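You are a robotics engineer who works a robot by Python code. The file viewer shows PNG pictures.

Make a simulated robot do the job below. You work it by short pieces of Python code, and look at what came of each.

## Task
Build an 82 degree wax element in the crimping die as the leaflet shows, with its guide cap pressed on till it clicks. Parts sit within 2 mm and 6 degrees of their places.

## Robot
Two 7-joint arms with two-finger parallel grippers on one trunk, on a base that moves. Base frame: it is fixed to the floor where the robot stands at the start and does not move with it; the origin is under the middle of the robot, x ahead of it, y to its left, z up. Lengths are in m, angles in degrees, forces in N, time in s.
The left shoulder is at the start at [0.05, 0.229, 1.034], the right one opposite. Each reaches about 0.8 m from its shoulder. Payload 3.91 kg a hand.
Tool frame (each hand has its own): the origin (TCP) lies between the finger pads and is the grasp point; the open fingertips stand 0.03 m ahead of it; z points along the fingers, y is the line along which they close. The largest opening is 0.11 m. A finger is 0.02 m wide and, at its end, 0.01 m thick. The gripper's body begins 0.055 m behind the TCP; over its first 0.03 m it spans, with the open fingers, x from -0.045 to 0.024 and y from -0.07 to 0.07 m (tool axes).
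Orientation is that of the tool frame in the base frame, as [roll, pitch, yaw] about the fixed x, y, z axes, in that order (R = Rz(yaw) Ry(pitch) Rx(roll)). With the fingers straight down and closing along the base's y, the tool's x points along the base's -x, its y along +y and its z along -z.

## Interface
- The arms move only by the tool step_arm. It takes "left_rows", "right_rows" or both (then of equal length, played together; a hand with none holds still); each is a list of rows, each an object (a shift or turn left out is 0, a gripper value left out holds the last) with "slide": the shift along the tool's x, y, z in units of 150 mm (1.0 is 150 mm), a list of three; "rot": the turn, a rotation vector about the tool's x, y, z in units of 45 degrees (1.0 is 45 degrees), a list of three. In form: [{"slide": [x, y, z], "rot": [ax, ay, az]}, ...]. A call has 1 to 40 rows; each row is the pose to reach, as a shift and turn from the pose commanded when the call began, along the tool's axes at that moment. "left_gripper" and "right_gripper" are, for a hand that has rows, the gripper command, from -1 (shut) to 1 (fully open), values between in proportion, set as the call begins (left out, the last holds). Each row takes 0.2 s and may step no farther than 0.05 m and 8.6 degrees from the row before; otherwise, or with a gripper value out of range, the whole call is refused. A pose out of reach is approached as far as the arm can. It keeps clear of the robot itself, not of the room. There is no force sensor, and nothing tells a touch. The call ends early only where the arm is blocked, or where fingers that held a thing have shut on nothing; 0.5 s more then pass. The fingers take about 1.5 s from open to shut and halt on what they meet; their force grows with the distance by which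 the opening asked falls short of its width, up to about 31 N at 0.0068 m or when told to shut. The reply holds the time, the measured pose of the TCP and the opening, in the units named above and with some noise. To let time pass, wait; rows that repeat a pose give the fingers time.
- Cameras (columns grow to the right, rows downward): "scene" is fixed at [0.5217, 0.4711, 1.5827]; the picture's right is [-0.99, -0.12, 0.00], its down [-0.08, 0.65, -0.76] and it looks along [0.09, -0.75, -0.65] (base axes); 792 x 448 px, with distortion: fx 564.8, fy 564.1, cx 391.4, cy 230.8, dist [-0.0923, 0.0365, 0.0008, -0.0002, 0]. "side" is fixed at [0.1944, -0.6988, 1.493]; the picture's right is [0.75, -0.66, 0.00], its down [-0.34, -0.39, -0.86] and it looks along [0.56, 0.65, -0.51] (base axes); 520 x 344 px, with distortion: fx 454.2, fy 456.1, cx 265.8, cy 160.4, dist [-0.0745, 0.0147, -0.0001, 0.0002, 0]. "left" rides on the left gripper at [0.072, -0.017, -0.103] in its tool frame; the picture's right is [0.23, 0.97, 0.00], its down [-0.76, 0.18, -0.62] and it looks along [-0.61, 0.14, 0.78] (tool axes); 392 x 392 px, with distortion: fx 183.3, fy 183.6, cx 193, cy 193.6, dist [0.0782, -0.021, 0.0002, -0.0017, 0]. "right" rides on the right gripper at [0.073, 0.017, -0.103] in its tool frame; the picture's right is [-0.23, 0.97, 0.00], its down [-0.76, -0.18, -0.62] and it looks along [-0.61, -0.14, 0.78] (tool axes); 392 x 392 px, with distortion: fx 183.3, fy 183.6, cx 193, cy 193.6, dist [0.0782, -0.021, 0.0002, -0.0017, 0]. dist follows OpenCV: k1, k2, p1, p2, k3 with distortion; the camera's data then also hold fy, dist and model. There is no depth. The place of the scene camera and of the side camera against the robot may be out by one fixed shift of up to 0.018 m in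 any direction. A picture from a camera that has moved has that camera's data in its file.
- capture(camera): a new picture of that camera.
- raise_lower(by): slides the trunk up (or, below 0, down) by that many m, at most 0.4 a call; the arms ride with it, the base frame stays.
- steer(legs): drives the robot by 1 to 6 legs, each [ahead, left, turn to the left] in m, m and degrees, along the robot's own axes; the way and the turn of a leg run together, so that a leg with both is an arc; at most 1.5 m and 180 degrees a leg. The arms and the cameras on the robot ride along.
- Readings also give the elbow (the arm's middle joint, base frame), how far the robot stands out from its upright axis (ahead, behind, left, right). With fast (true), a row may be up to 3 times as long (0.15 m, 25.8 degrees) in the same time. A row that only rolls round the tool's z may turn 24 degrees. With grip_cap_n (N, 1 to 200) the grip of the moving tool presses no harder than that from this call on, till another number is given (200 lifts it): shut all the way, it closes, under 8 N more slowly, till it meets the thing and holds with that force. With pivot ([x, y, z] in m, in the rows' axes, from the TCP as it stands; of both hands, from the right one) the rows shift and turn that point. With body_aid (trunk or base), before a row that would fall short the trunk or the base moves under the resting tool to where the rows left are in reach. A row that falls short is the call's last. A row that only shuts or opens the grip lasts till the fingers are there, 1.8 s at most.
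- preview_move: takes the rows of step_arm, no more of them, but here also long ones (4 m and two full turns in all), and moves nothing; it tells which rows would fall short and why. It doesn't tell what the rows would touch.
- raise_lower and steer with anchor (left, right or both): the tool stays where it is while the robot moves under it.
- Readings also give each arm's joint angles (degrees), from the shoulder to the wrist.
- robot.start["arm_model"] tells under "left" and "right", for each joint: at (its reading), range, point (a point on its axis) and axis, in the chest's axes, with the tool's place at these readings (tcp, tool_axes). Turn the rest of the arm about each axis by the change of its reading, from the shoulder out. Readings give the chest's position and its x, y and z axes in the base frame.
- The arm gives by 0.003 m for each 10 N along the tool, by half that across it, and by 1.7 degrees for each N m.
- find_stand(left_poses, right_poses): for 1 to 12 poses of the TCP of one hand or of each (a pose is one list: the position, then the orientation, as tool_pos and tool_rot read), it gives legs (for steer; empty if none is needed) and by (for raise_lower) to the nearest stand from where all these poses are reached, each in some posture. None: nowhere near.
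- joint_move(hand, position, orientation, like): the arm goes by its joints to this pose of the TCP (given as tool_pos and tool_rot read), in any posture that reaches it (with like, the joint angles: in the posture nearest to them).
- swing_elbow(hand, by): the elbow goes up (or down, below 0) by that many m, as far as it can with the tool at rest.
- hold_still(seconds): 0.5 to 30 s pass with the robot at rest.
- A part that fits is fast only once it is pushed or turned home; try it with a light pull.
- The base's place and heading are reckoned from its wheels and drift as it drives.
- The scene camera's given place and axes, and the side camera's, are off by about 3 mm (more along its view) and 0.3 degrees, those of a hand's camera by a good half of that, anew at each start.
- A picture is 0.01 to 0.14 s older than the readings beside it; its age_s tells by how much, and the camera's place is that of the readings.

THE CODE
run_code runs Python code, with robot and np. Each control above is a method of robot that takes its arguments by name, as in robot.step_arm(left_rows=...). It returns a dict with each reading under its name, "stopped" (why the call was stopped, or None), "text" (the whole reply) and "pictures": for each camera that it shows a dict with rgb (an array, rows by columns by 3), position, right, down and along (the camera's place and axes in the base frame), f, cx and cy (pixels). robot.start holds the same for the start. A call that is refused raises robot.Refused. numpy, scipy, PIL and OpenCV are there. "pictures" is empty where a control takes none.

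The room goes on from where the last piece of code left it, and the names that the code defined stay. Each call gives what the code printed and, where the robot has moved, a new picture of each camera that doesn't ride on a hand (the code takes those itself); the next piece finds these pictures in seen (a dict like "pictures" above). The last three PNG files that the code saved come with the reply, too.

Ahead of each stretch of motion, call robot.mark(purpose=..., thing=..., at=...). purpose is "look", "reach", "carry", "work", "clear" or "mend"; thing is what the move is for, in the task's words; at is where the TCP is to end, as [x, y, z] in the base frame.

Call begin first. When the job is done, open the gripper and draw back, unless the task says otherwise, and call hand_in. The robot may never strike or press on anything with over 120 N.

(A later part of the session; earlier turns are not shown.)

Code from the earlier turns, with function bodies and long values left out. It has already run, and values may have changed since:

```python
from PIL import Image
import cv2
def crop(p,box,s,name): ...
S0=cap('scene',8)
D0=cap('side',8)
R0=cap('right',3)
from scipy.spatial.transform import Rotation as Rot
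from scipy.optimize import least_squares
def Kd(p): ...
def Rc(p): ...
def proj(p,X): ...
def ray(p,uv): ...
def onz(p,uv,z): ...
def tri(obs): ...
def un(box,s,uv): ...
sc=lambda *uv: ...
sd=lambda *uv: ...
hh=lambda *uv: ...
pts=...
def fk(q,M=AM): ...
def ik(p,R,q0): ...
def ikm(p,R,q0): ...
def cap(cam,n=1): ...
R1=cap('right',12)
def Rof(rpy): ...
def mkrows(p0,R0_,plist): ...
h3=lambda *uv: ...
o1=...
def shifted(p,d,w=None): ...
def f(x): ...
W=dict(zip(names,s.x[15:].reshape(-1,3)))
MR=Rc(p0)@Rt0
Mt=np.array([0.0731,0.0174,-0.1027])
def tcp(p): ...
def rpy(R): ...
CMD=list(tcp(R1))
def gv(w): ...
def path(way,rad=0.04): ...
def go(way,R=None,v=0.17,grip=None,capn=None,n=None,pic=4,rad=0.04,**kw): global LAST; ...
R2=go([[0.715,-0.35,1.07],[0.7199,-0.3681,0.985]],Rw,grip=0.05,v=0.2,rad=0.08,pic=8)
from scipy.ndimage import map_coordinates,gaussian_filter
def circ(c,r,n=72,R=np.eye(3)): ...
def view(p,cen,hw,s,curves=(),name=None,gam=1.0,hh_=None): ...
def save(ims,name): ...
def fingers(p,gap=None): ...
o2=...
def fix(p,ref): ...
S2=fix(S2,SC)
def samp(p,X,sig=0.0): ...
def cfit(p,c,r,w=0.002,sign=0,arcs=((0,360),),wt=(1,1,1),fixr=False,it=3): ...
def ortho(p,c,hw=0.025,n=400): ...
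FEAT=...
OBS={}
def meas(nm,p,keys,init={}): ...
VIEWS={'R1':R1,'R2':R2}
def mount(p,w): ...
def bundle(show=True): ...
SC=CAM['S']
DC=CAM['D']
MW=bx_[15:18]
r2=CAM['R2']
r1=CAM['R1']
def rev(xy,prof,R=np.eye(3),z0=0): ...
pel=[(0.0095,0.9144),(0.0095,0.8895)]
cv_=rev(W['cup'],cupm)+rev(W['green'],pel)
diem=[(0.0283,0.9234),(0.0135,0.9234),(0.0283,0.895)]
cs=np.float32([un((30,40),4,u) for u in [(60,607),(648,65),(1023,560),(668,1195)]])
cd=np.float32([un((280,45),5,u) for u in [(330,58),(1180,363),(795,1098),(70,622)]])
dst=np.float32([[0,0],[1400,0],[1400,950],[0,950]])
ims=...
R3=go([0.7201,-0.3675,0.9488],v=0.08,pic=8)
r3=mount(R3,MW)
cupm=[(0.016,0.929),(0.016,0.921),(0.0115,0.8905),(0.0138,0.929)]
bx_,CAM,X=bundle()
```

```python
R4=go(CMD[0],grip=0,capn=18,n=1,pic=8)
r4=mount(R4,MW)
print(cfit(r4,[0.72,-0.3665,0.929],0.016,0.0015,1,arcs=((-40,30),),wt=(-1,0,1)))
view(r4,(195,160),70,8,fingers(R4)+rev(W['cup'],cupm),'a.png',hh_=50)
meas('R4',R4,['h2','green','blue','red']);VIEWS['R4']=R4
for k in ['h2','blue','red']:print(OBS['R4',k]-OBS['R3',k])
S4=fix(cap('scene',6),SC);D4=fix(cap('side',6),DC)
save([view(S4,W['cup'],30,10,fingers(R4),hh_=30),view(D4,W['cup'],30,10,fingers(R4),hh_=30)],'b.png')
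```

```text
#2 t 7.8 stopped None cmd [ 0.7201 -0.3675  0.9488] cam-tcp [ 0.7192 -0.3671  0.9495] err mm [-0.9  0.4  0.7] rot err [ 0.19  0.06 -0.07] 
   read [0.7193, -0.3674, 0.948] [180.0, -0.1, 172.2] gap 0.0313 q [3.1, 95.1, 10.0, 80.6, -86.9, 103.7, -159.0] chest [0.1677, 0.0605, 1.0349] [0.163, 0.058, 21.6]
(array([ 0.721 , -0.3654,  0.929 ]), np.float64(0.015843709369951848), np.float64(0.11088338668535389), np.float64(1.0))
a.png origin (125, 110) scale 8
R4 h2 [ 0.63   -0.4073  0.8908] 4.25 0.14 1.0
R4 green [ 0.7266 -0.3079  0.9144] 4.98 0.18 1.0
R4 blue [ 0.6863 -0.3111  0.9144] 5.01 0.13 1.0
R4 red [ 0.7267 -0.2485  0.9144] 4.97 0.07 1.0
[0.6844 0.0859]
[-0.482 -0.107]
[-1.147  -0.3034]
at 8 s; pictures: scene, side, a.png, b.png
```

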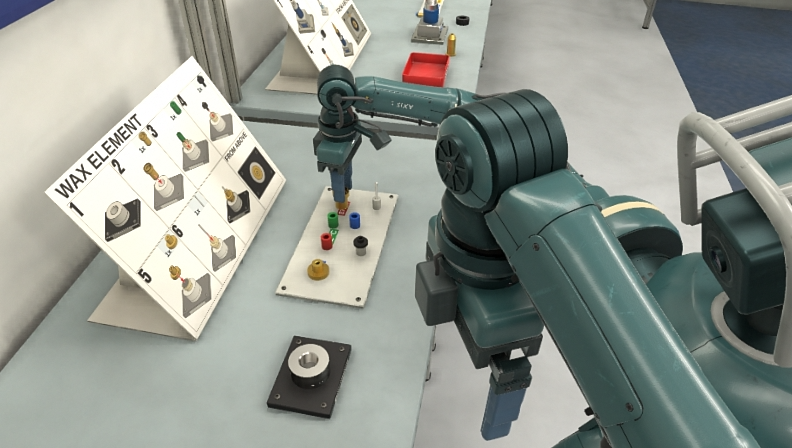

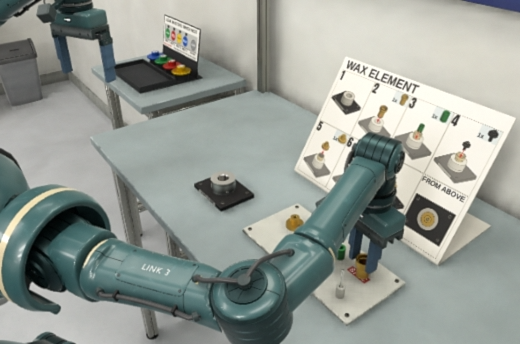

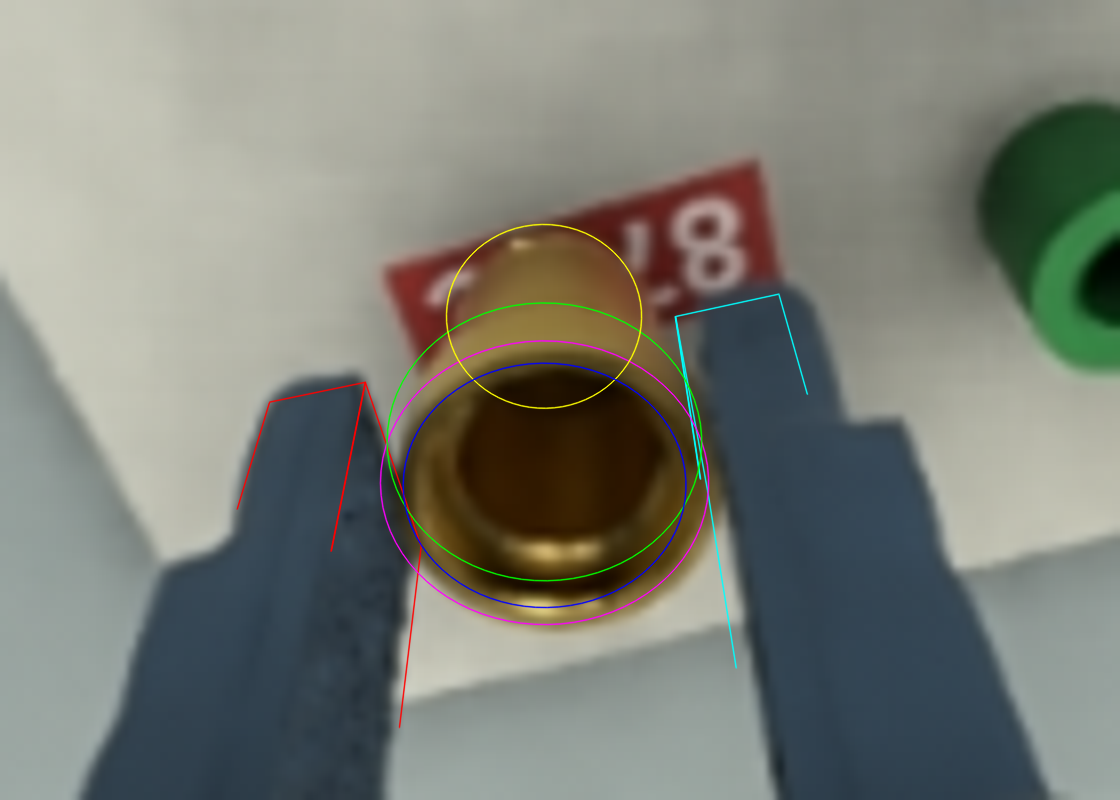

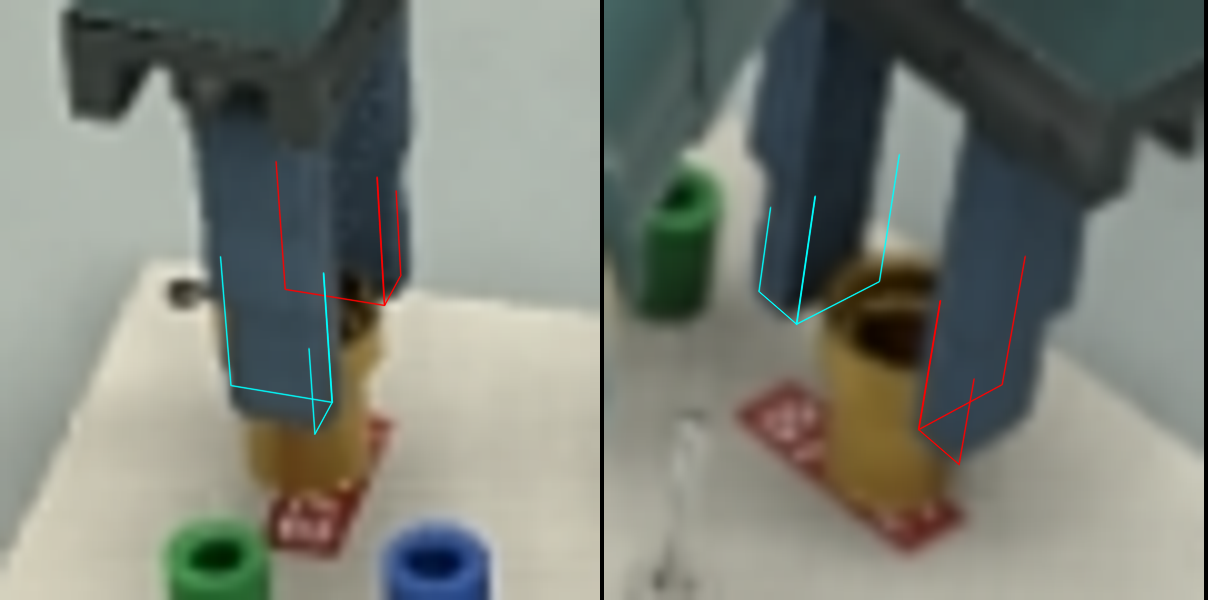

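```python
robot.mark(purpose="carry",thing="brass cup into the crimping die",at=[0.6926,0.0133,0.960])
R5=go([[0.7201,-0.3675,1.025],[0.6926,0.0133,1.025],[0.6926,0.0133,0.992]],v=0.2,pic=8,rad=0.035)
r5=mount(R5,MW)
def held(p,off): return p['tcp']+p['R']@off
cupo=R4['R'].T@(np.array([0.7206,-0.3654,0.9297])-R4['tcp']);print(cupo)
cupP=[(0.016,0),(0.016,-0.008),(0.0115,-0.038)]
c=held(R5,cupo)
cv_=rev(c,cupP,z0=c[2])+rev(W['die'],diem[:2])
view(r5,(195,150),70,8,cv_,'a.png',hh_=60)
S5=fix(cap('scene',6),SC);D5=fix(cap('side',6),DC)
save([view(S5,W['die']+[0,0,.02],30,12,cv_,hh_=36),view(D5,W['die']+[0,0,.02],24,12,cv_,hh_=36)],'b.png')
```

```text
#3 t 10.8 stopped stopped in row 13 (right hand): the held thing left the tool; the commanded pose is now the measured one cmd [0.6926 0.0133 0.992 ] cam-tcp [ 0.6968 -0.0486  1.0267] err mm [  4.2 -61.9  34.7] rot err [ 0.15  0.06 -0.11] 
   read [0.6967, -0.0484, 1.0261] [179.9, -0.1, 172.1] gap 0.0082 q [-30.5, 136.6, 37.8, 94.2, -51.2, 85.0, -120.4] chest [0.1678, 0.0604, 1.0343] [0.163, 0.0579, 21.6]
time: 10.8
left_tool_pos: [0.498, 0.1815, 1.1952]
left_tool_rot: [180.0, 0.0, -158.1]
left_finger_gap: 0.1101
left_joint angles: [132.5, 6.7, -79.3, 70.5, -51.7, 115.2, -103.2]
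left_elbow: [0.335, 0.3903, 1.2464]
right_tool_pos: [0.6967, -0.0484, 1.0261]
right_tool_rot: [179.9, -0.1, 172.1]
right_finger_gap: 0.0082
right_joint angles: [-30.5, 136.6, 37.8, 94.2, -51.2, 85.0, -120.4]
right_elbow: [0.4969, -0.2773, 1.228]
right joints allow a turn about the tool's z of: [300.0, -60.0]
trunk travel left (down, up): [-0.254, 0.249]
robot x, y, heading: [0.163, 0.0579, 21.6]
stands out: [0.499, 0.295, 0.311, 0.507]
chest position: [0.1678, 0.0604, 1.0343]
chest axes: [[0.9281, 0.3723, 0.0], [-0.3723, 0.9281, 0.0], [0.0, 0.0, 1.0]]
stopped in row 13 (right hand): the held thing left the tool; the commanded pose is now the measured one
[-0.0011  0.0019  0.0198]
a.png origin (125, 90) scale 8
at 11 s; pictures: scene, side, a.png, b.png
```

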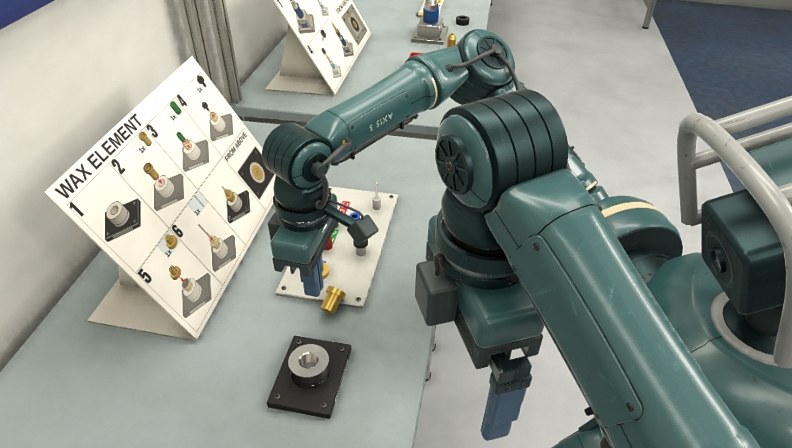

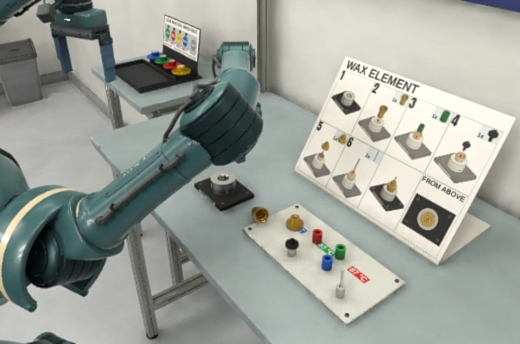

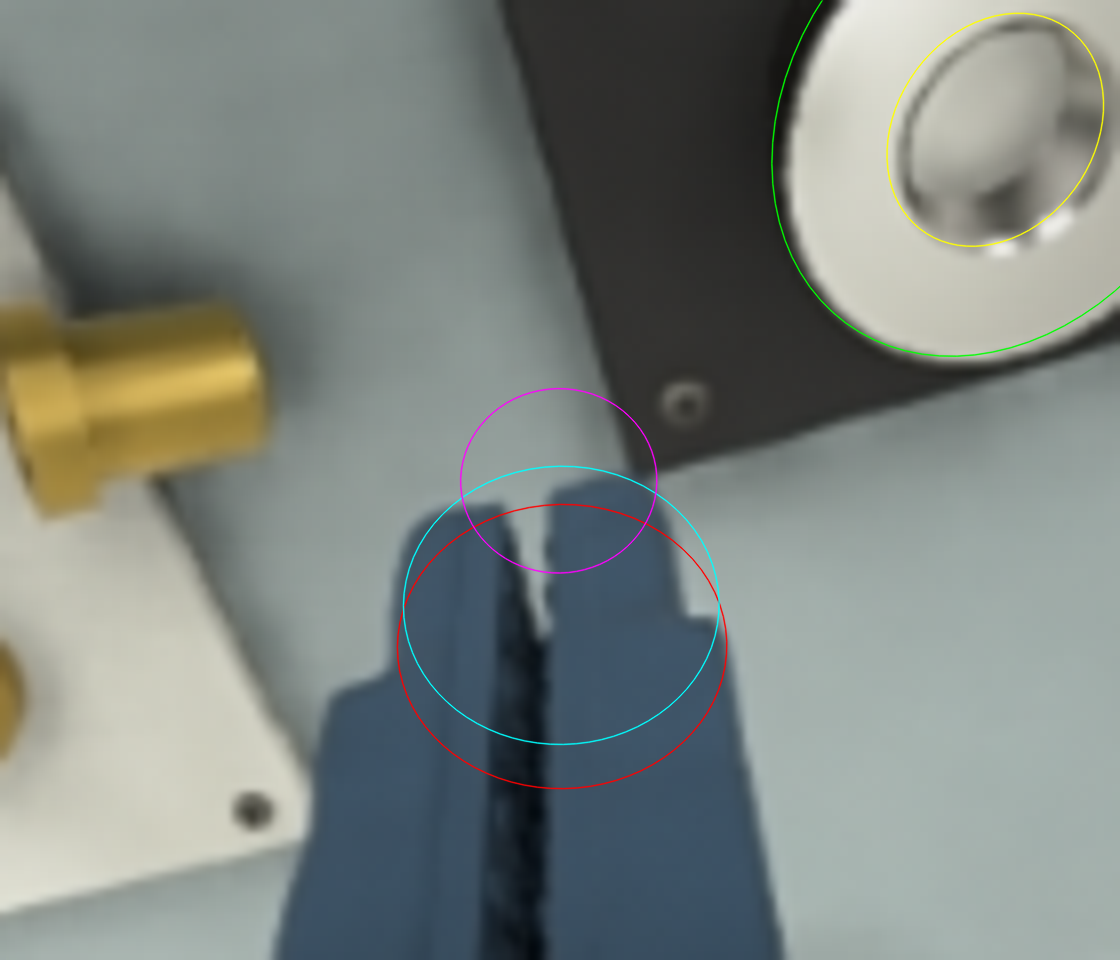

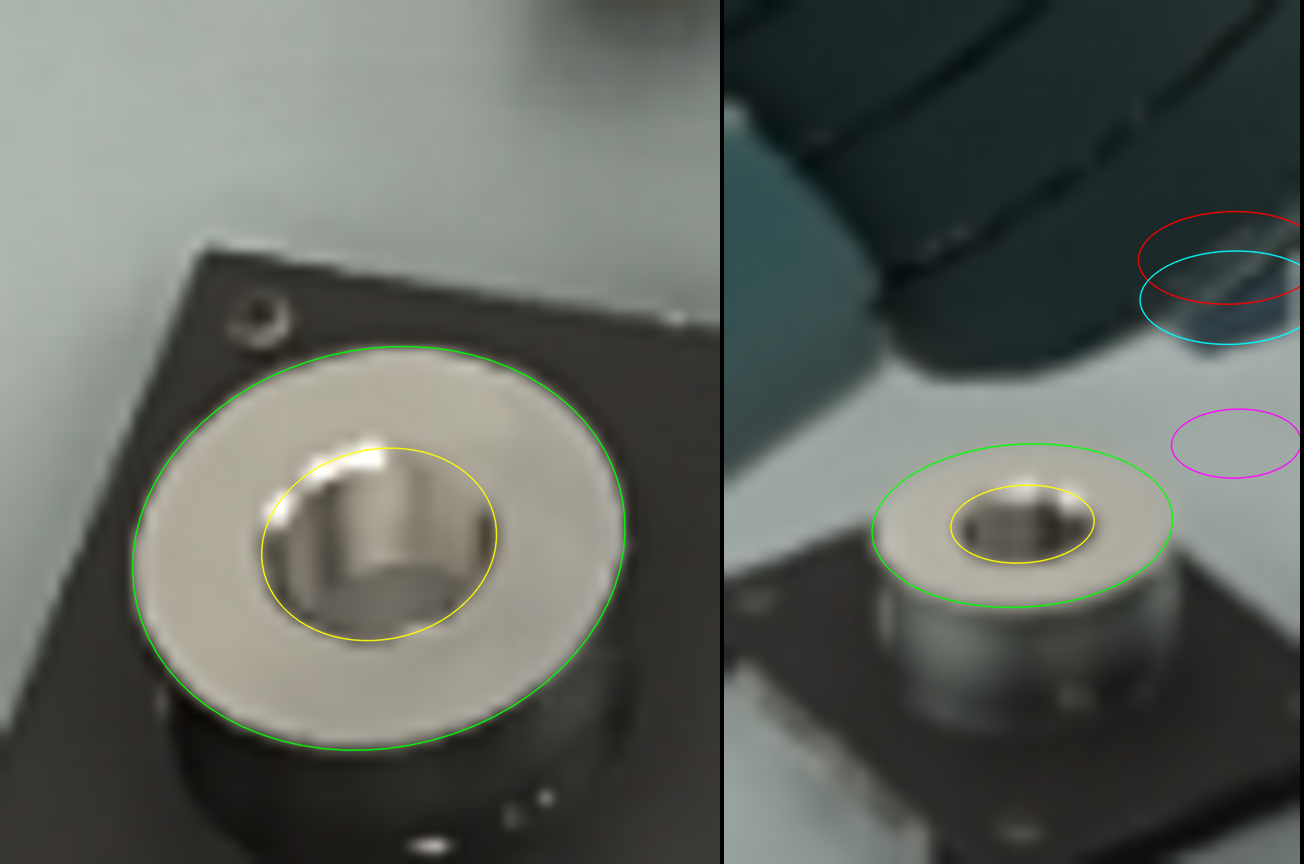

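```python
R5b=cap('right',10);R5b['tcp'],R5b['R']=tcp(R5b);R5b['gap']=0.0001
print(R5b['tcp'],rpy(R5b['R']),R5['tcp'])
S5=fix(cap('scene',10),SC);D5=fix(cap('side',10),DC)
crop(R5b,(0,0,392,260),3,'a.png')
c0=np.array([0.69,-0.125,0.903])
save([view(S5,c0,32,12,hh_=45),view(D5,c0+[0.01,-0.02,0],32,10,hh_=30)],'b.png')
save([view(R5b,(195,185),40,10,gam=.5,hh_=45),view(S5,(505,400),35,10,gam=.5,hh_=45)],'c.png')
```

```text
[ 0.6968 -0.0486  1.0267] [179.8592  -0.0798 171.8873] [ 0.6968 -0.0486  1.0267]
at 11 s; pictures: a.png, b.png, c.png
```

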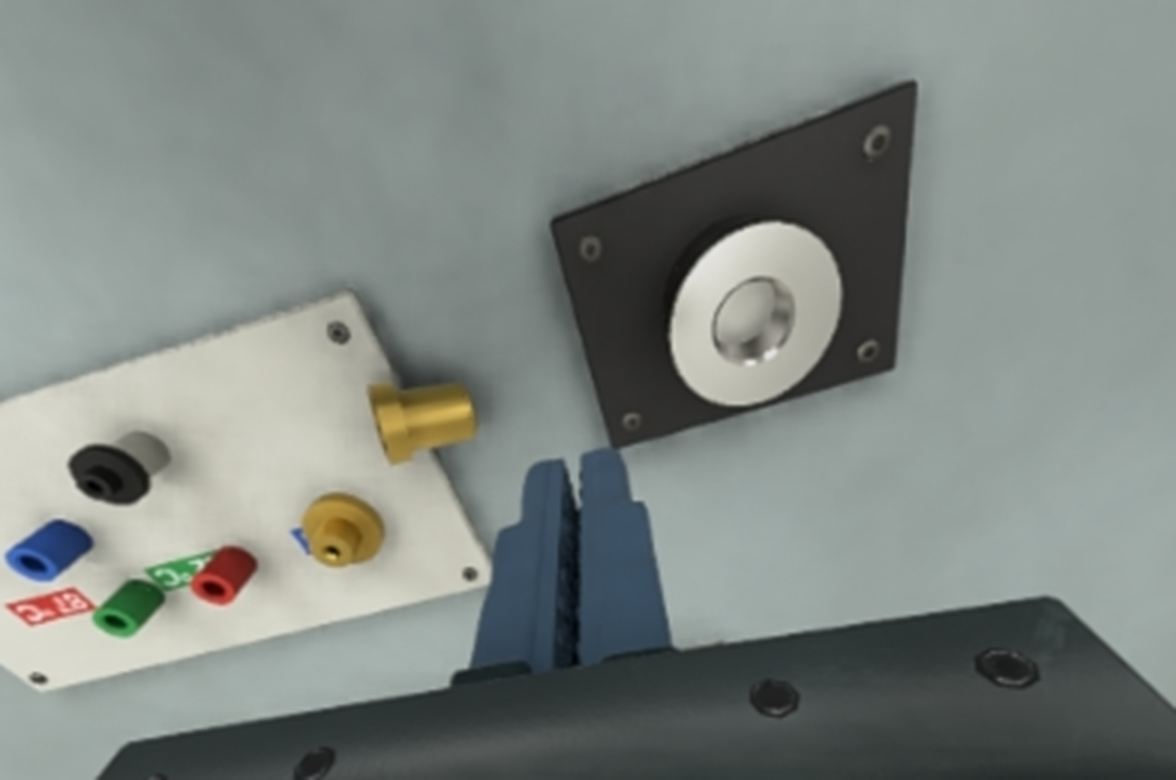

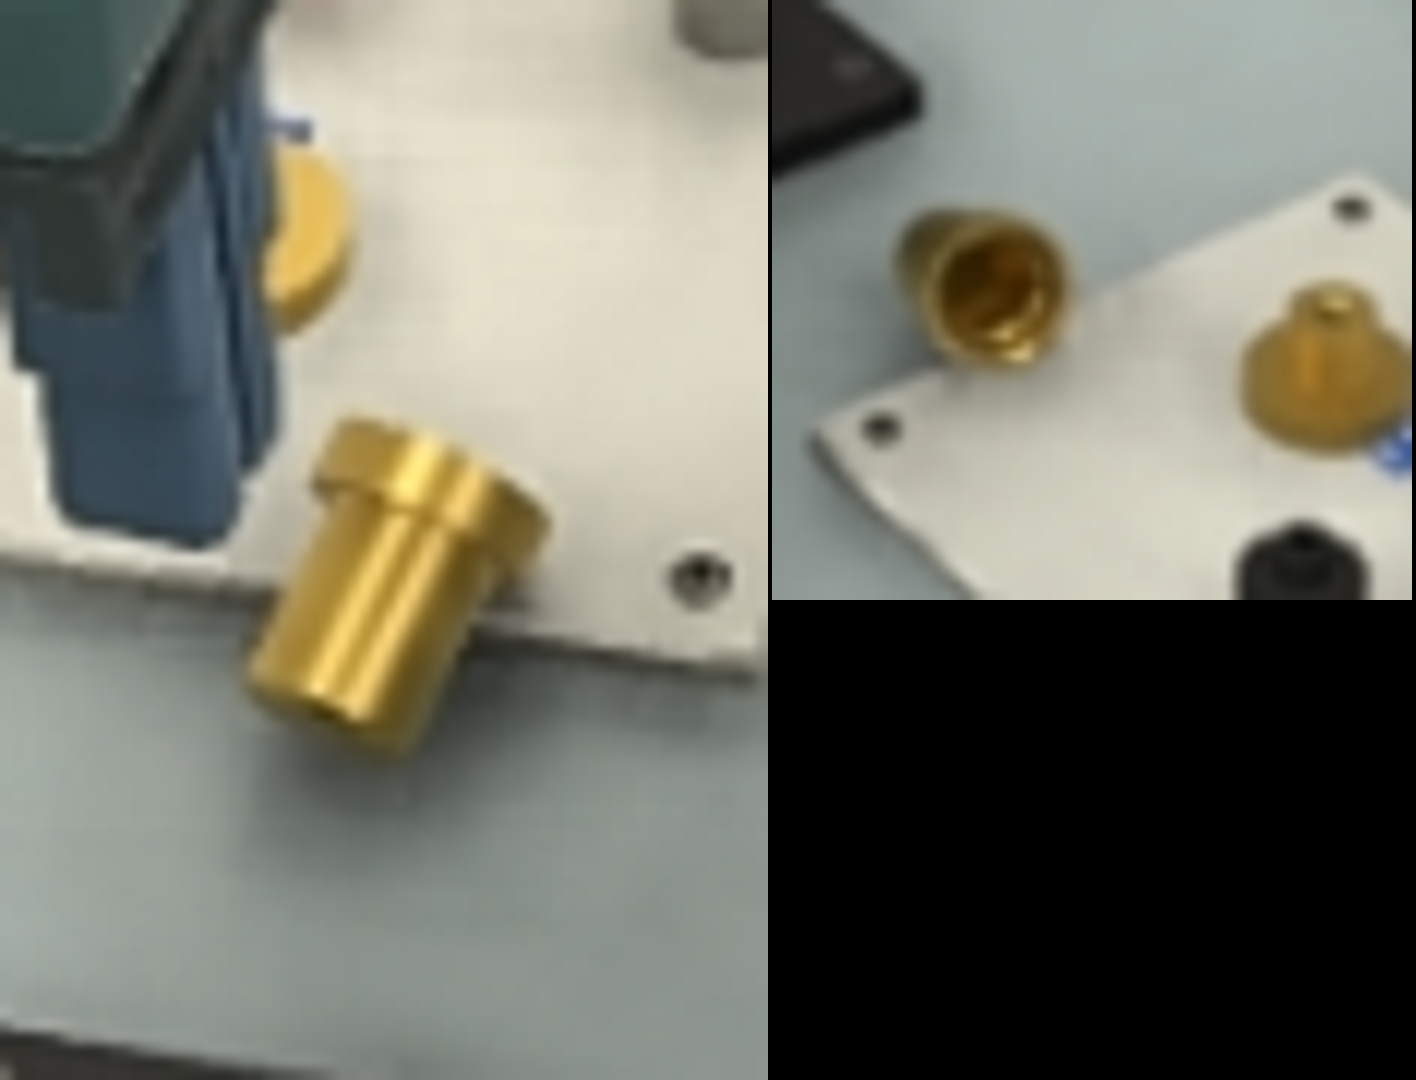

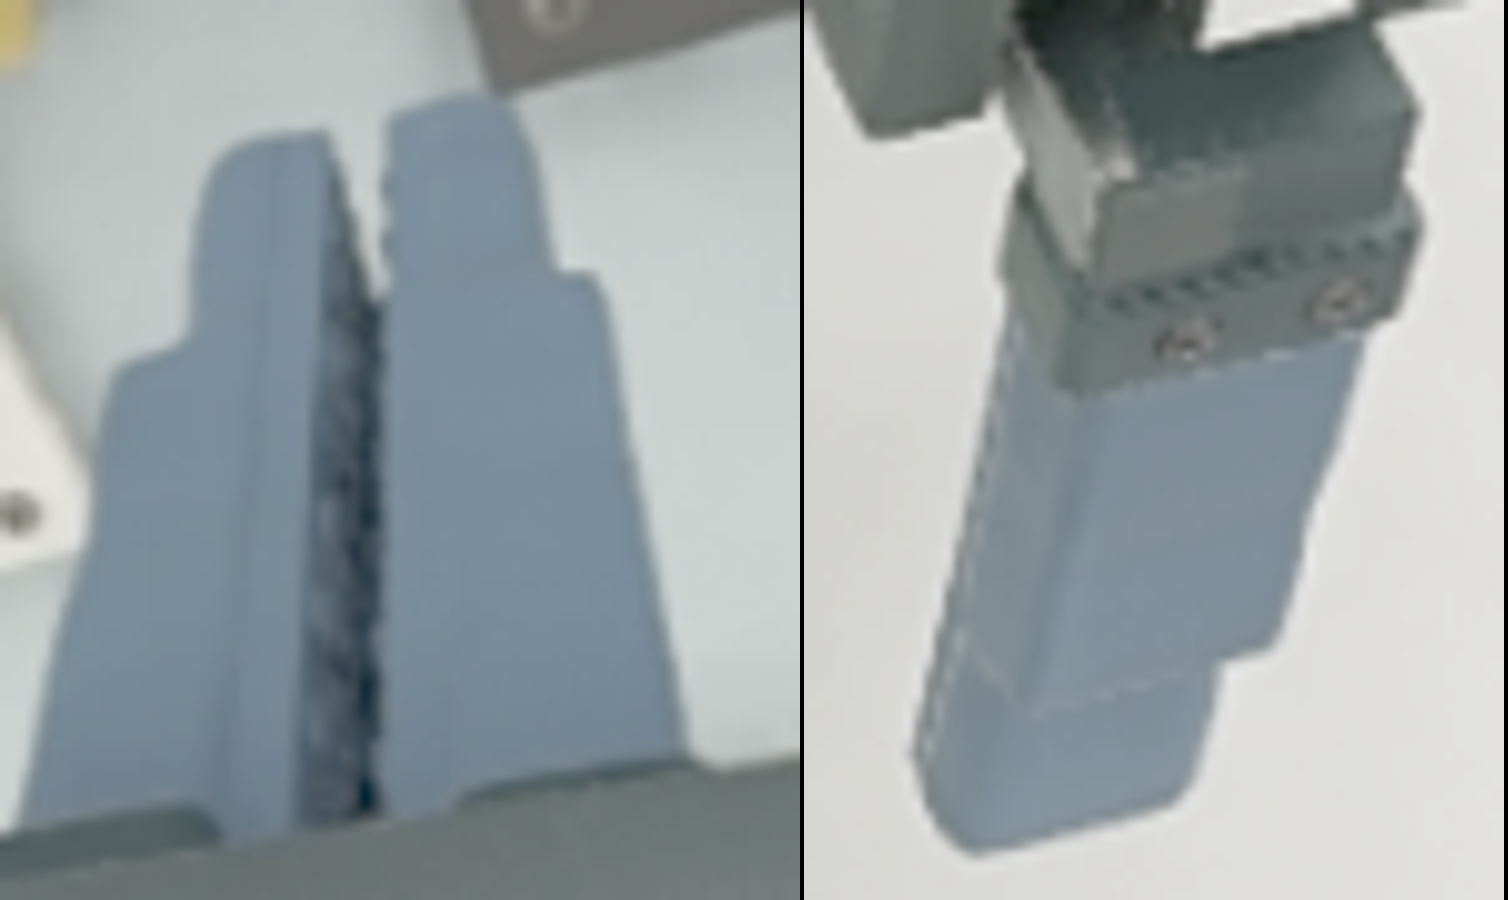

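```python
def toolcam(p):
    q=dict(p);q['position']=Mt.copy();Rm=Rot.from_rotvec(MW).as_matrix()
    q['right'],q['down'],q['along']=[Rm@v for v in MR];return q
def plane(p,o,u,v,ur,vr,s=10):
    a=np.arange(ur[0],ur[1],1/s)/1000;b=np.arange(vr[0],vr[1],1/s)/1000
    X=np.array(o,float)+a[None,:,None]*np.array(u,float)+b[:,None,None]*np.array(v,float)
    im=np.clip(samp(p,X),0,255);im=((im/255)**.65*255).astype(np.uint8).copy()
    for t in range(int(np.ceil(ur[0]/10))*10,ur[1],10):
        for w in range(int(np.ceil(vr[0]/10))*10,vr[1],10):
            cv2.drawMarker(im,(int((t-ur[0])*s),int((w-vr[0])*s)),(255,0,0) if t==0 or w==0 else (255,255,0),cv2.MARKER_CROSS,9,1)
    return im
ims=[plane(toolcam(p),[0.01,0,0],[0,1,0],[0,0,1],(-72,72),(5,40),9) for p in [R0,R2,R4,R5b]]
Image.fromarray(np.vstack(ims)).save('a.png')
for p in [R0,R2,R3,R4,R5b]:
    ys=np.arange(-75,75,.1);Xs=np.stack([np.c_[0*ys+10,ys,0*ys+z] for z in range(20,28)])/1000
    I=samp(toolcam(p),Xs).mean(0)[:,0];g=np.abs(np.gradient(I))
    print([round(ys[i],1) for i in range(5,len(g)-5) if g[i]==g[i-5:i+6].max() and g[i]>2.5])
save([view(R3,(195,165),35,10,gam=.6),view(R4,(195,165),35,10,gam=.6)],'b.png')
```

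```text
[np.float64(-66.7), np.float64(-53.1), np.float64(-51.1), np.float64(56.1), np.float64(68.6)]
[np.float64(-35.7), np.float64(-22.7), np.float64(26.5), np.float64(37.6)]
[np.float64(-35.6), np.float64(-22.7), np.float64(26.5), np.float64(37.6), np.float64(45.3), np.float64(64.8)]
[np.float64(-26.2), np.float64(-13.9), np.float64(17.2), np.float64(28.4), np.float64(45.2), np.float64(60.6), np.float64(64.5)]
[np.float64(-31.0), np.float64(-11.7), np.float64(-0.0), np.float64(2.7), np.float64(14.1)]
at 11 s; pictures: a.png, b.png
```

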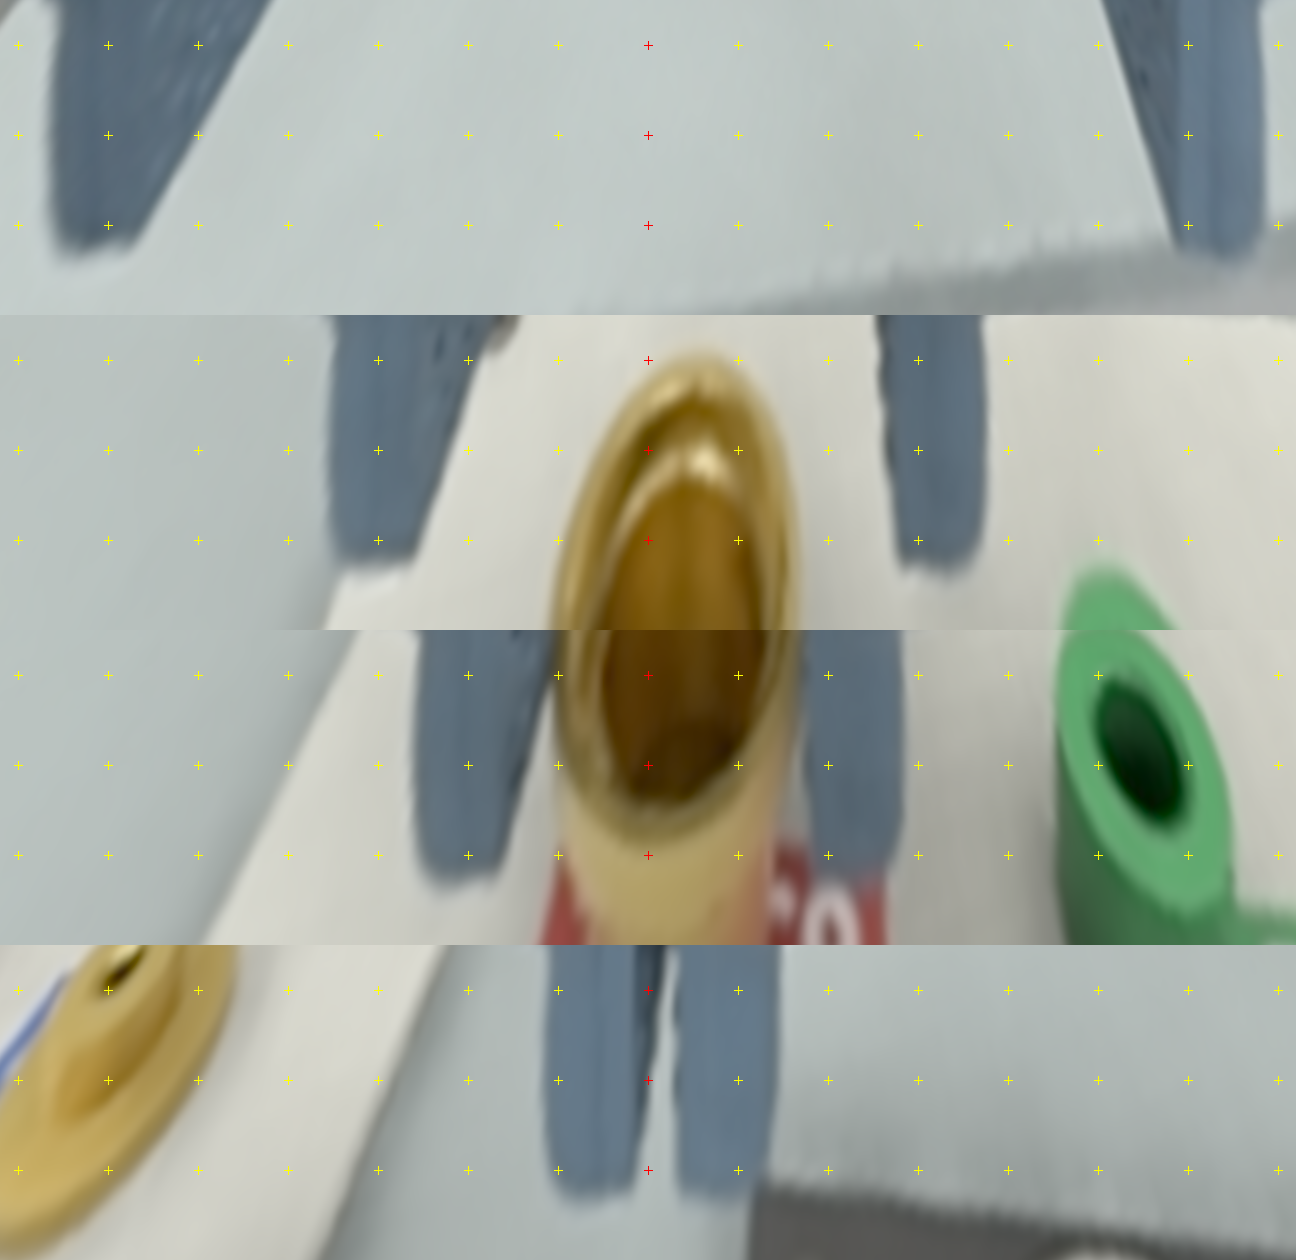

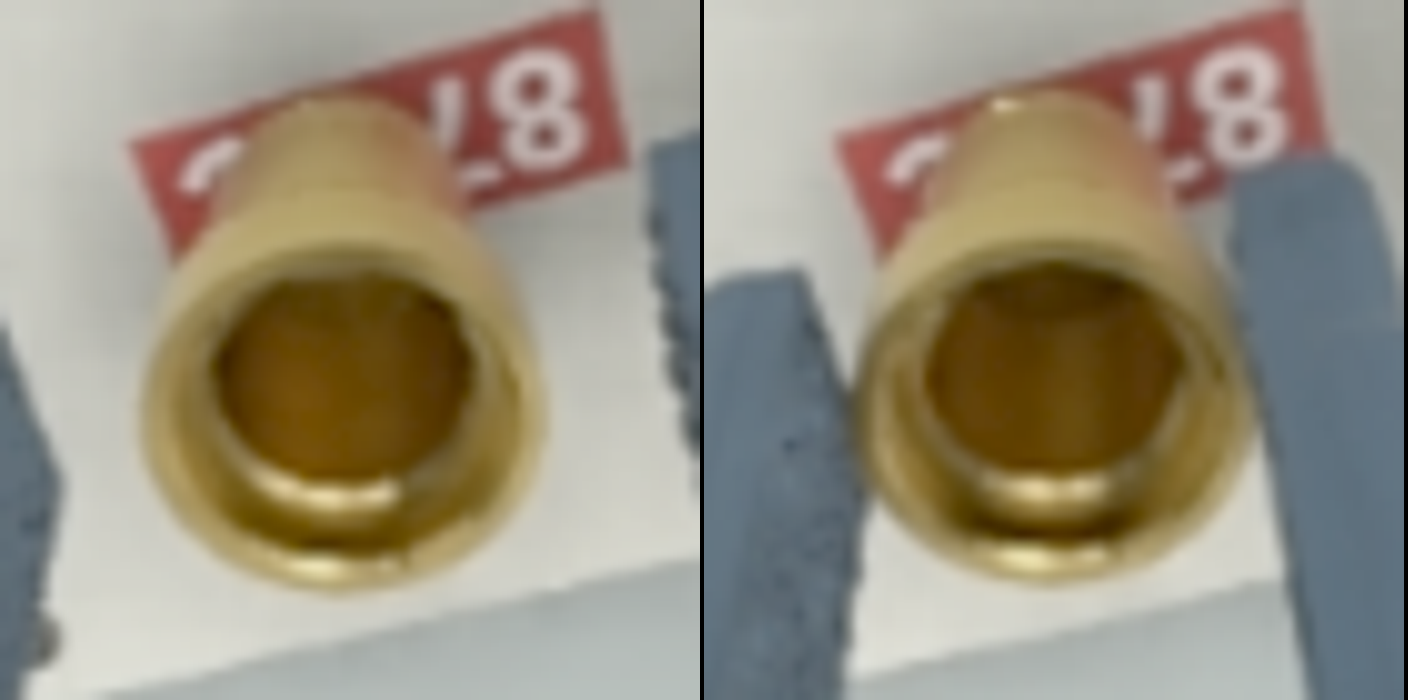

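```python
CMD=[R5b['tcp'].copy(),R5b['R'].copy()]
FEAT.update({'d1':(0.0036,-1),'d2':(0.0036,-1),'d3':(0.0036,-1),'d4':(0.0036,-1),'die':(0.028,-1)});W['d4']=W['d1']+W['d3']-W['d2']
meas('R5',R5b,['h1','h3','h4','green','blue','red','die'],{'h1':h3(38,678),'h3':h3(338,332),'h4':h3(470,574),'green':h3(115,620),'blue':h3(30,563),'red':h3(213,587),'die':h3(753,320)});VIEWS['R5']=R5b
bx_,CAM,X=bundle();W.update(X);SC=CAM['S'];DC=CAM['D'];MW=bx_[15:18];r5=CAM['R5'];S5=fix(S5,SC);D5=fix(D5,DC)
from scipy.spatial import ConvexHull
def frame(a):
    a=np.array(a,float)/np.linalg.norm(a);u=np.cross(a,[0.3,0.5,0.1]);u/=np.linalg.norm(u);return np.c_[u,np.cross(a,u),a]
def hulls(p,c,a,segs):
    F=frame(a);H=[]
    for sg in segs:
        uv=proj(p,np.vstack([circ(c+F[:,2]*z,r,48,F)[:-1] for r,z in sg]));H.append((uv,ConvexHull(uv)))
    return H
def sdist(H,E): return np.min([(E@h.equations[:,:2].T+h.equations[:,2]).max(1) for _,h in H],0)
def outline(H,step=0.8):
    P_=[];N=[]
    for uv,h in H:
        V=uv[np.r_[h.vertices,h.vertices[0]]];sL=np.r_[0,np.cumsum(np.linalg.norm(np.diff(V,axis=0),axis=1))]
        t=np.arange(0,sL[-1],step);Q=np.c_[np.interp(t,sL,V[:,0]),np.interp(t,sL,V[:,1])];T=np.roll(Q,-1,0)-np.roll(Q,1,0);T/=np.linalg.norm(T,axis=1)[:,None]
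        ok=sdist(H,Q)>-0.02;P_.append(Q[ok]);N.append(np.c_[T[:,1],-T[:,0]][ok])
    return np.vstack(P_),np.vstack(N)
def edges(p,H,wt,w,keep=None):
    Q,N=outline(H);t=np.linspace(-w,w,31);U=Q[:,None]+N[:,None]*t[None,:,None]
    I=map_coordinates(p['f32']@np.array(wt,np.float32),[U[...,1],U[...,0]],order=3,mode='nearest');g=-np.gradient(I,axis=1)
    j=g.argmax(1);m=g.max(1);gw=np.clip(g-.5*m[:,None],0,None)+1e-12;E=Q+N*((gw*t).sum(1)/gw.sum(1))[:,None]
    ok=(j>0)&(j<30)&(m>.4*np.median(m))
    if keep is not None: ok&=keep(E)
    return E[ok]
def sfit(cams,model,x0,wt,prior=None,ws=(4,2.5,2,2),keeps=None):
    x=np.array(x0,float);keeps=keeps or [None]*len(cams)
    for w in ws:
        Es=[edges(p,hulls(p,*model(x,i)),wt,w,keeps[i]) for i,p in enumerate(cams)]
        fs=least_squares(lambda x:np.concatenate([sdist(hulls(p,*model(x,i)),E) for i,(p,E) in enumerate(zip(cams,Es))]+([prior(x)] if prior else [])),x,loss='soft_l1',f_scale=.3,x_scale='jac',diff_step=None);x=fs.x
    print('rms px',np.sqrt(np.mean(fs.fun**2)).round(3),[len(E) for E in Es]);return x
def curves(c,a,segs):
    F=frame(a);return [circ(c+F[:,2]*z,r,48,F) for sg in segs for r,z in sg]
def ax(az,el): az,el=np.radians([az,el]);return np.array([np.cos(az)*np.cos(el),np.sin(az)*np.cos(el),np.sin(el)])
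def mcup(x,i=0): return x[:3]/1000+(x[9:12]/1000 if i>0 else 0),ax(x[3],x[4]),[[(x[5]/1000,0),(x[5]/1000,-x[6]/1000)],[(x[7]/1000,-0.002),(x[7]/1000,-x[8]/1000+.001),(x[7]/1000-.001,-x[8]/1000)]]
m0=onz(r5,h3(381,425),0.909);b0=onz(r5,h3(468,411),0.898);print(m0,b0)
xc=sfit([r5,S5,D5],mcup,[*m0*1000,-110,15,16,8,11.5,38,0,0,0],(.5,.5,-1),lambda x:x[9:12]*.5);print(xc)
save([view(p,mcup(xc)[0]-mcup(xc)[1]*.018,hw,s_,curves(*mcup(xc,i))) for i,(p,hw,s_) in enumerate([(r5,25,11),(S5,20,12),(D5,15,12)])],'a.png')
```

```text
R5 h1 [ 0.7543 -0.4188  0.8908] 4.59 0.56 1.0
R5 h3 [ 0.6507 -0.1331  0.8908] 4.3 0.2 1.0
R5 h4 [ 0.7768 -0.1431  0.8908] 4.26 0.33 1.0
R5 green [ 0.7252 -0.3096  0.9144] 4.59 0.23 1.0
R5 blue [ 0.6852 -0.3126  0.9144] 4.68 0.23 1.0
R5 red [ 0.7256 -0.2502  0.9144] 4.75 0.13 1.0
R5 die [0.6958 0.0166 0.9234] 28.3 0.09 1.0
cost 32.78841434231389 mount [-0.0142 -0.1055 -0.1152] [0.0449 0.0687 0.0586] [ 0.0054 -0.0013 -0.0118  0.0004 -0.0021 -0.0025  0.0002  0.002   0.0011  0.0035  0.0015 -0.0051  0.0021 -0.003  -0.0035]
[[ 0.0955  0.0921  0.2147 -0.0029 -0.3881 -0.243 ]
 [ 0.0191  0.6167  0.2902  0.838  -0.1118 -0.078 ]
 [ 0.1551 -0.2513 -0.0233 -0.1872 -0.1297 -0.238 ]
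 [-0.1749 -0.2404 -0.33   -0.3672  0.25    0.2606]
 [-0.0963 -0.2167 -0.1483 -0.0877  0.2749  0.3554]]
blue [ 0.686  -0.3116  0.9152] [0.2396 0.2193 0.2898]
die [0.6954 0.0162 0.9245] [0.4861 0.3446 0.7591]
green [ 0.7258 -0.3082  0.9153] [0.2771 0.2417 0.2885]
h1 [ 0.7553 -0.4171  0.8918] [0.3879 0.4784 0.4203]
h2 [ 0.6304 -0.4073  0.8916] [0.2484 0.2619 0.4055]
h3 [ 0.6512 -0.1331  0.8916] [0.3626 0.2995 0.4204]
h4 [ 0.7765 -0.1425  0.8917] [0.4799 0.3782 0.4282]
red [ 0.7258 -0.2494  0.9153] [0.2871 0.3004 0.2713]
{('R1', 'h3'): [0.34, -0.02], ('R1', 'die'): [0.24, 0.33]}
[ 0.6846 -0.1305  0.909 ] [ 0.695 -0.098  0.898]
rms px 0.22 [137, 102, 64]
[ 684.3584 -129.7004  910.0177 -111.7775   27.4798   15.4111    7.1835   11.5358   35.5447   -0.2114   -2.539    -0.3583]
at 11 s; pictures: a.png
```

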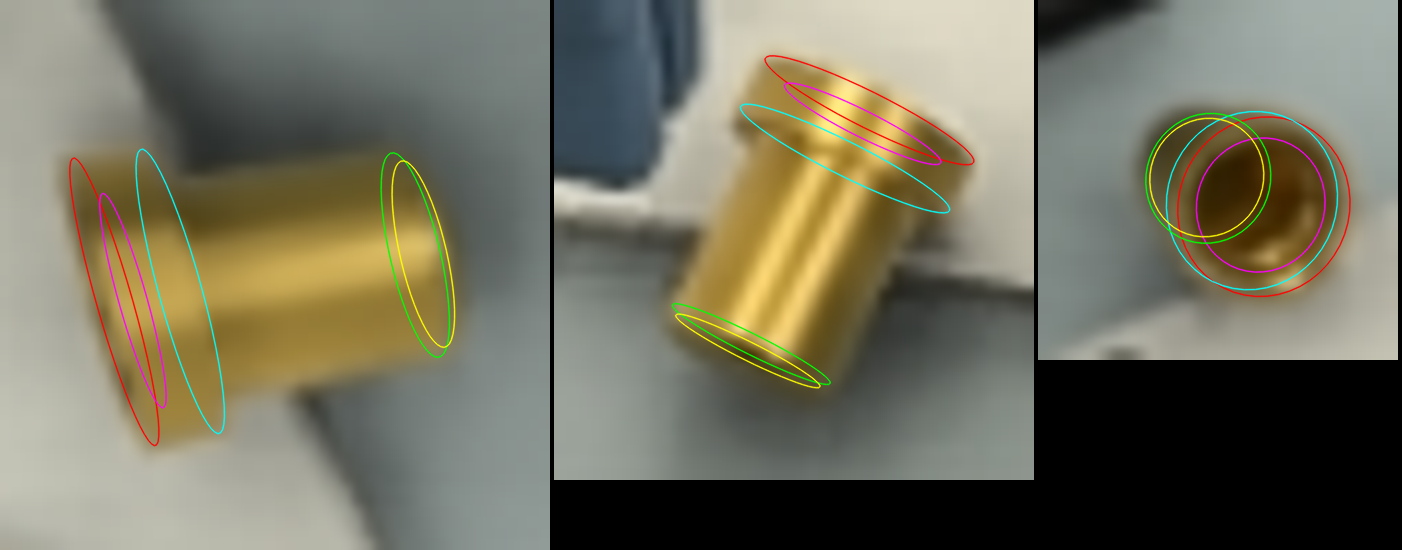

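```python
def lin(p):
    q=dict(p);q['f32']=(p['f32']/255)**2.2*255;return q
def edges(p,H,wt,w,keep=None):
    Q,N=outline(H);t=np.linspace(-w,w,31);U=Q[:,None]+N[:,None]*t[None,:,None]
    I=np.stack([map_coordinates(p['f32'][...,c],[U[...,1],U[...,0]],order=3,mode='nearest') for c in range(3)],-1);G=np.gradient(I,axis=1)
    g=np.linalg.norm(G,axis=2) if wt is None else -G@np.array(wt,np.float32)
    j=g.argmax(1);m=g.max(1);gw=np.clip(g-.5*m[:,None],0,None)+1e-12;E=Q+N*((gw*t).sum(1)/gw.sum(1))[:,None]
    ok=(j>0)&(j<30)&(m>.4*np.median(m))
    if keep is not None: ok&=keep(E)
    return E[ok]
for cams,wt,ws in [([lin(r5),lin(S5),lin(D5)],(.5,.5,-1.2),(3,2,2)),([r5,S5,D5],None,(2.5,1.5,1.5,1.5)),([r5,S5,D5],(.5,.5,-3),(2.5,1.5,1.5,1.5))]:
    x_=sfit(cams,mcup,[*xc[:4],20,16,8,12,38,0,-1.5,0],wt,lambda x:x[9:12]*.5,ws);print(x_)
    if wt is None: xc2=x_
save([view(p,mcup(xc2)[0]-mcup(xc2)[1]*.018,hw,s_,[c for j,c in enumerate(curves(*mcup(xc2,i))) if j!=2]) for i,(p,hw,s_) in enumerate([(r5,25,11),(S5,20,12),(D5,15,12)])],'a.png')
```

```text
rms px 0.464 [138, 95, 69]
[ 684.7665 -130.4306  909.3444 -110.2507   26.0031   16.4873    7.5465   11.8177   35.5932   -0.8765   -2.0048    1.4135]
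rms px 0.274 [126, 84, 60]
[ 684.117  -130.2974  910.909  -110.9038   27.1164   15.1345   10.5623   11.8599   36.4006   -0.2276   -1.2158   -0.4178]
rms px 0.339 [141, 98, 62]
[ 684.3578 -130.6035  910.7519 -110.5771   26.2455   15.2085    8.3241   10.6548   38.1298   -0.0638   -0.8164   -0.3396]
at 11 s; pictures: a.png
```

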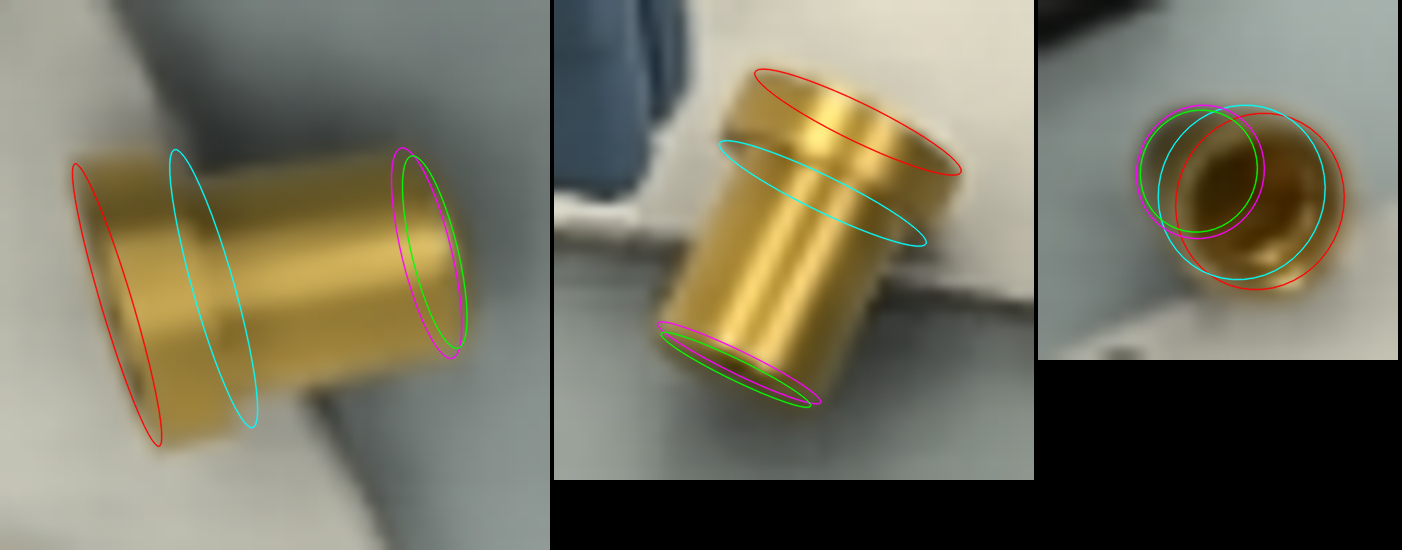

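```python
a_c=ax(-110.7,26.3);mouth=np.array([0.6844,-0.1304,0.9105]);col=mouth-a_c*0.004
ah=ax(-110.7,0);al=np.radians(34);ez=np.array([0,0,1.])
tz=-ah*np.sin(al)-ez*np.cos(al);tx=-ah*np.cos(al)+ez*np.sin(al);Rg=np.c_[tx,np.cross(tz,tx),tz]
gp=np.array([0.0018,0.0016,0.018]);Pg=col-Rg@gp;print(Pg,rpy(Rg))
def align(R,a_t,head):
    a=R@a_t;w=np.cross(a,ez);R2_=Rot.from_rotvec(w/max(np.linalg.norm(w),1e-12)*np.arccos(np.clip(a@ez,-1,1))).as_matrix()@R
    h=np.degrees(np.arctan2(R2_[1,0],R2_[0,0]));return Rot.from_euler('z',head-h,degrees=True).as_matrix()@R2_
for head in [172,190]:
    Rd=align(Rg,Rg.T@a_c,head);Pd=W['die']+[0,0,0.015]-Rd@gp;print(Pd,rpy(Rd))
    pl=[(Pg-tz*0.04,Rg),(Pg,Rg),(Pg+ez*.04,Rg),(Pd+ez*.05,Rd),(Pd,Rd)]
    print(robot.preview_move(right_rows=mkrows(CMD[0],CMD[1],pl))['text'])
    Rb=Rot.from_euler('z',21.85,degrees=True).as_matrix()
    for p_,R_ in pl:
        q,e=ikm(Rb.T@(p_-[0.1678,0.0604,1.0345]),Rb.T@R_,np.array([-30,130,37,94,-51,85,-80.]));print(q.round(0),round(e,2),(Rb@fk(q)[2][3]+[0.1678,0.0604,1.0345]).round(2))
def box(p0,R,lo_,hi_):
    idx=[(0,0,0),(1,0,0),(1,1,0),(0,1,0),(0,0,0),(0,0,1),(1,0,1),(1,0,0),(1,0,1),(1,1,1),(1,1,0),(1,1,1),(0,1,1),(0,1,0),(0,1,1),(0,0,1)]
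    return p0+np.array([[(lo_,hi_)[i[k]][k] for k in range(3)] for i in idx])@R.T
view(S2,R2['tcp']+[0,0,.08],70,7,[box(R2['tcp'],R2['R'],(-.045,-.07,-.085),(.024,.07,-.055)),box(R2['tcp'],R2['R'],(-.065,-.025,-.125),(-.03,.025,-.075))],'a.png')
```

```text
[ 0.6801 -0.1373  0.9226] [180.  -34.   69.3]
[0.6879 0.0156 0.956 ] [180.   29.7 172. ]
every row is in reach
[ 35. 106. -30. 114. -56.  62. -37.] 0.0 [ 0.38 -0.42  1.11]
[ 25. 103. -25. 115. -61.  57. -34.] 0.0 [ 0.4  -0.42  1.1 ]
[ 22. 105. -16. 113. -57.  61. -33.] 0.0 [ 0.4  -0.42  1.11]
[-40. 136.  56. 115. -87.  81. -88.] 0.0 [ 0.52 -0.26  1.21]
[-44. 136.  53. 118. -93.  76. -82.] 0.0 [ 0.54 -0.26  1.19]
[0.6885 0.0133 0.956 ] [-180.    29.7 -170. ]
every row is in reach
[ 35. 106. -30. 114. -56.  62. -37.] 0.0 [ 0.38 -0.42  1.11]
[ 25. 103. -25. 115. -61.  57. -34.] 0.0 [ 0.4  -0.42  1.1 ]
[ 22. 105. -16. 113. -57.  61. -33.] 0.0 [ 0.4  -0.42  1.11]
[ -36.  131.   52.  117.  -86.   72. -107.] 0.0 [ 0.51 -0.29  1.2 ]
[ -40.  131.   48.  121.  -94.   66. -101.] 0.0 [ 0.52 -0.29  1.19]
a.png origin (266, 56) scale 7
at 11 s; pictures: scene, side, a.png
```

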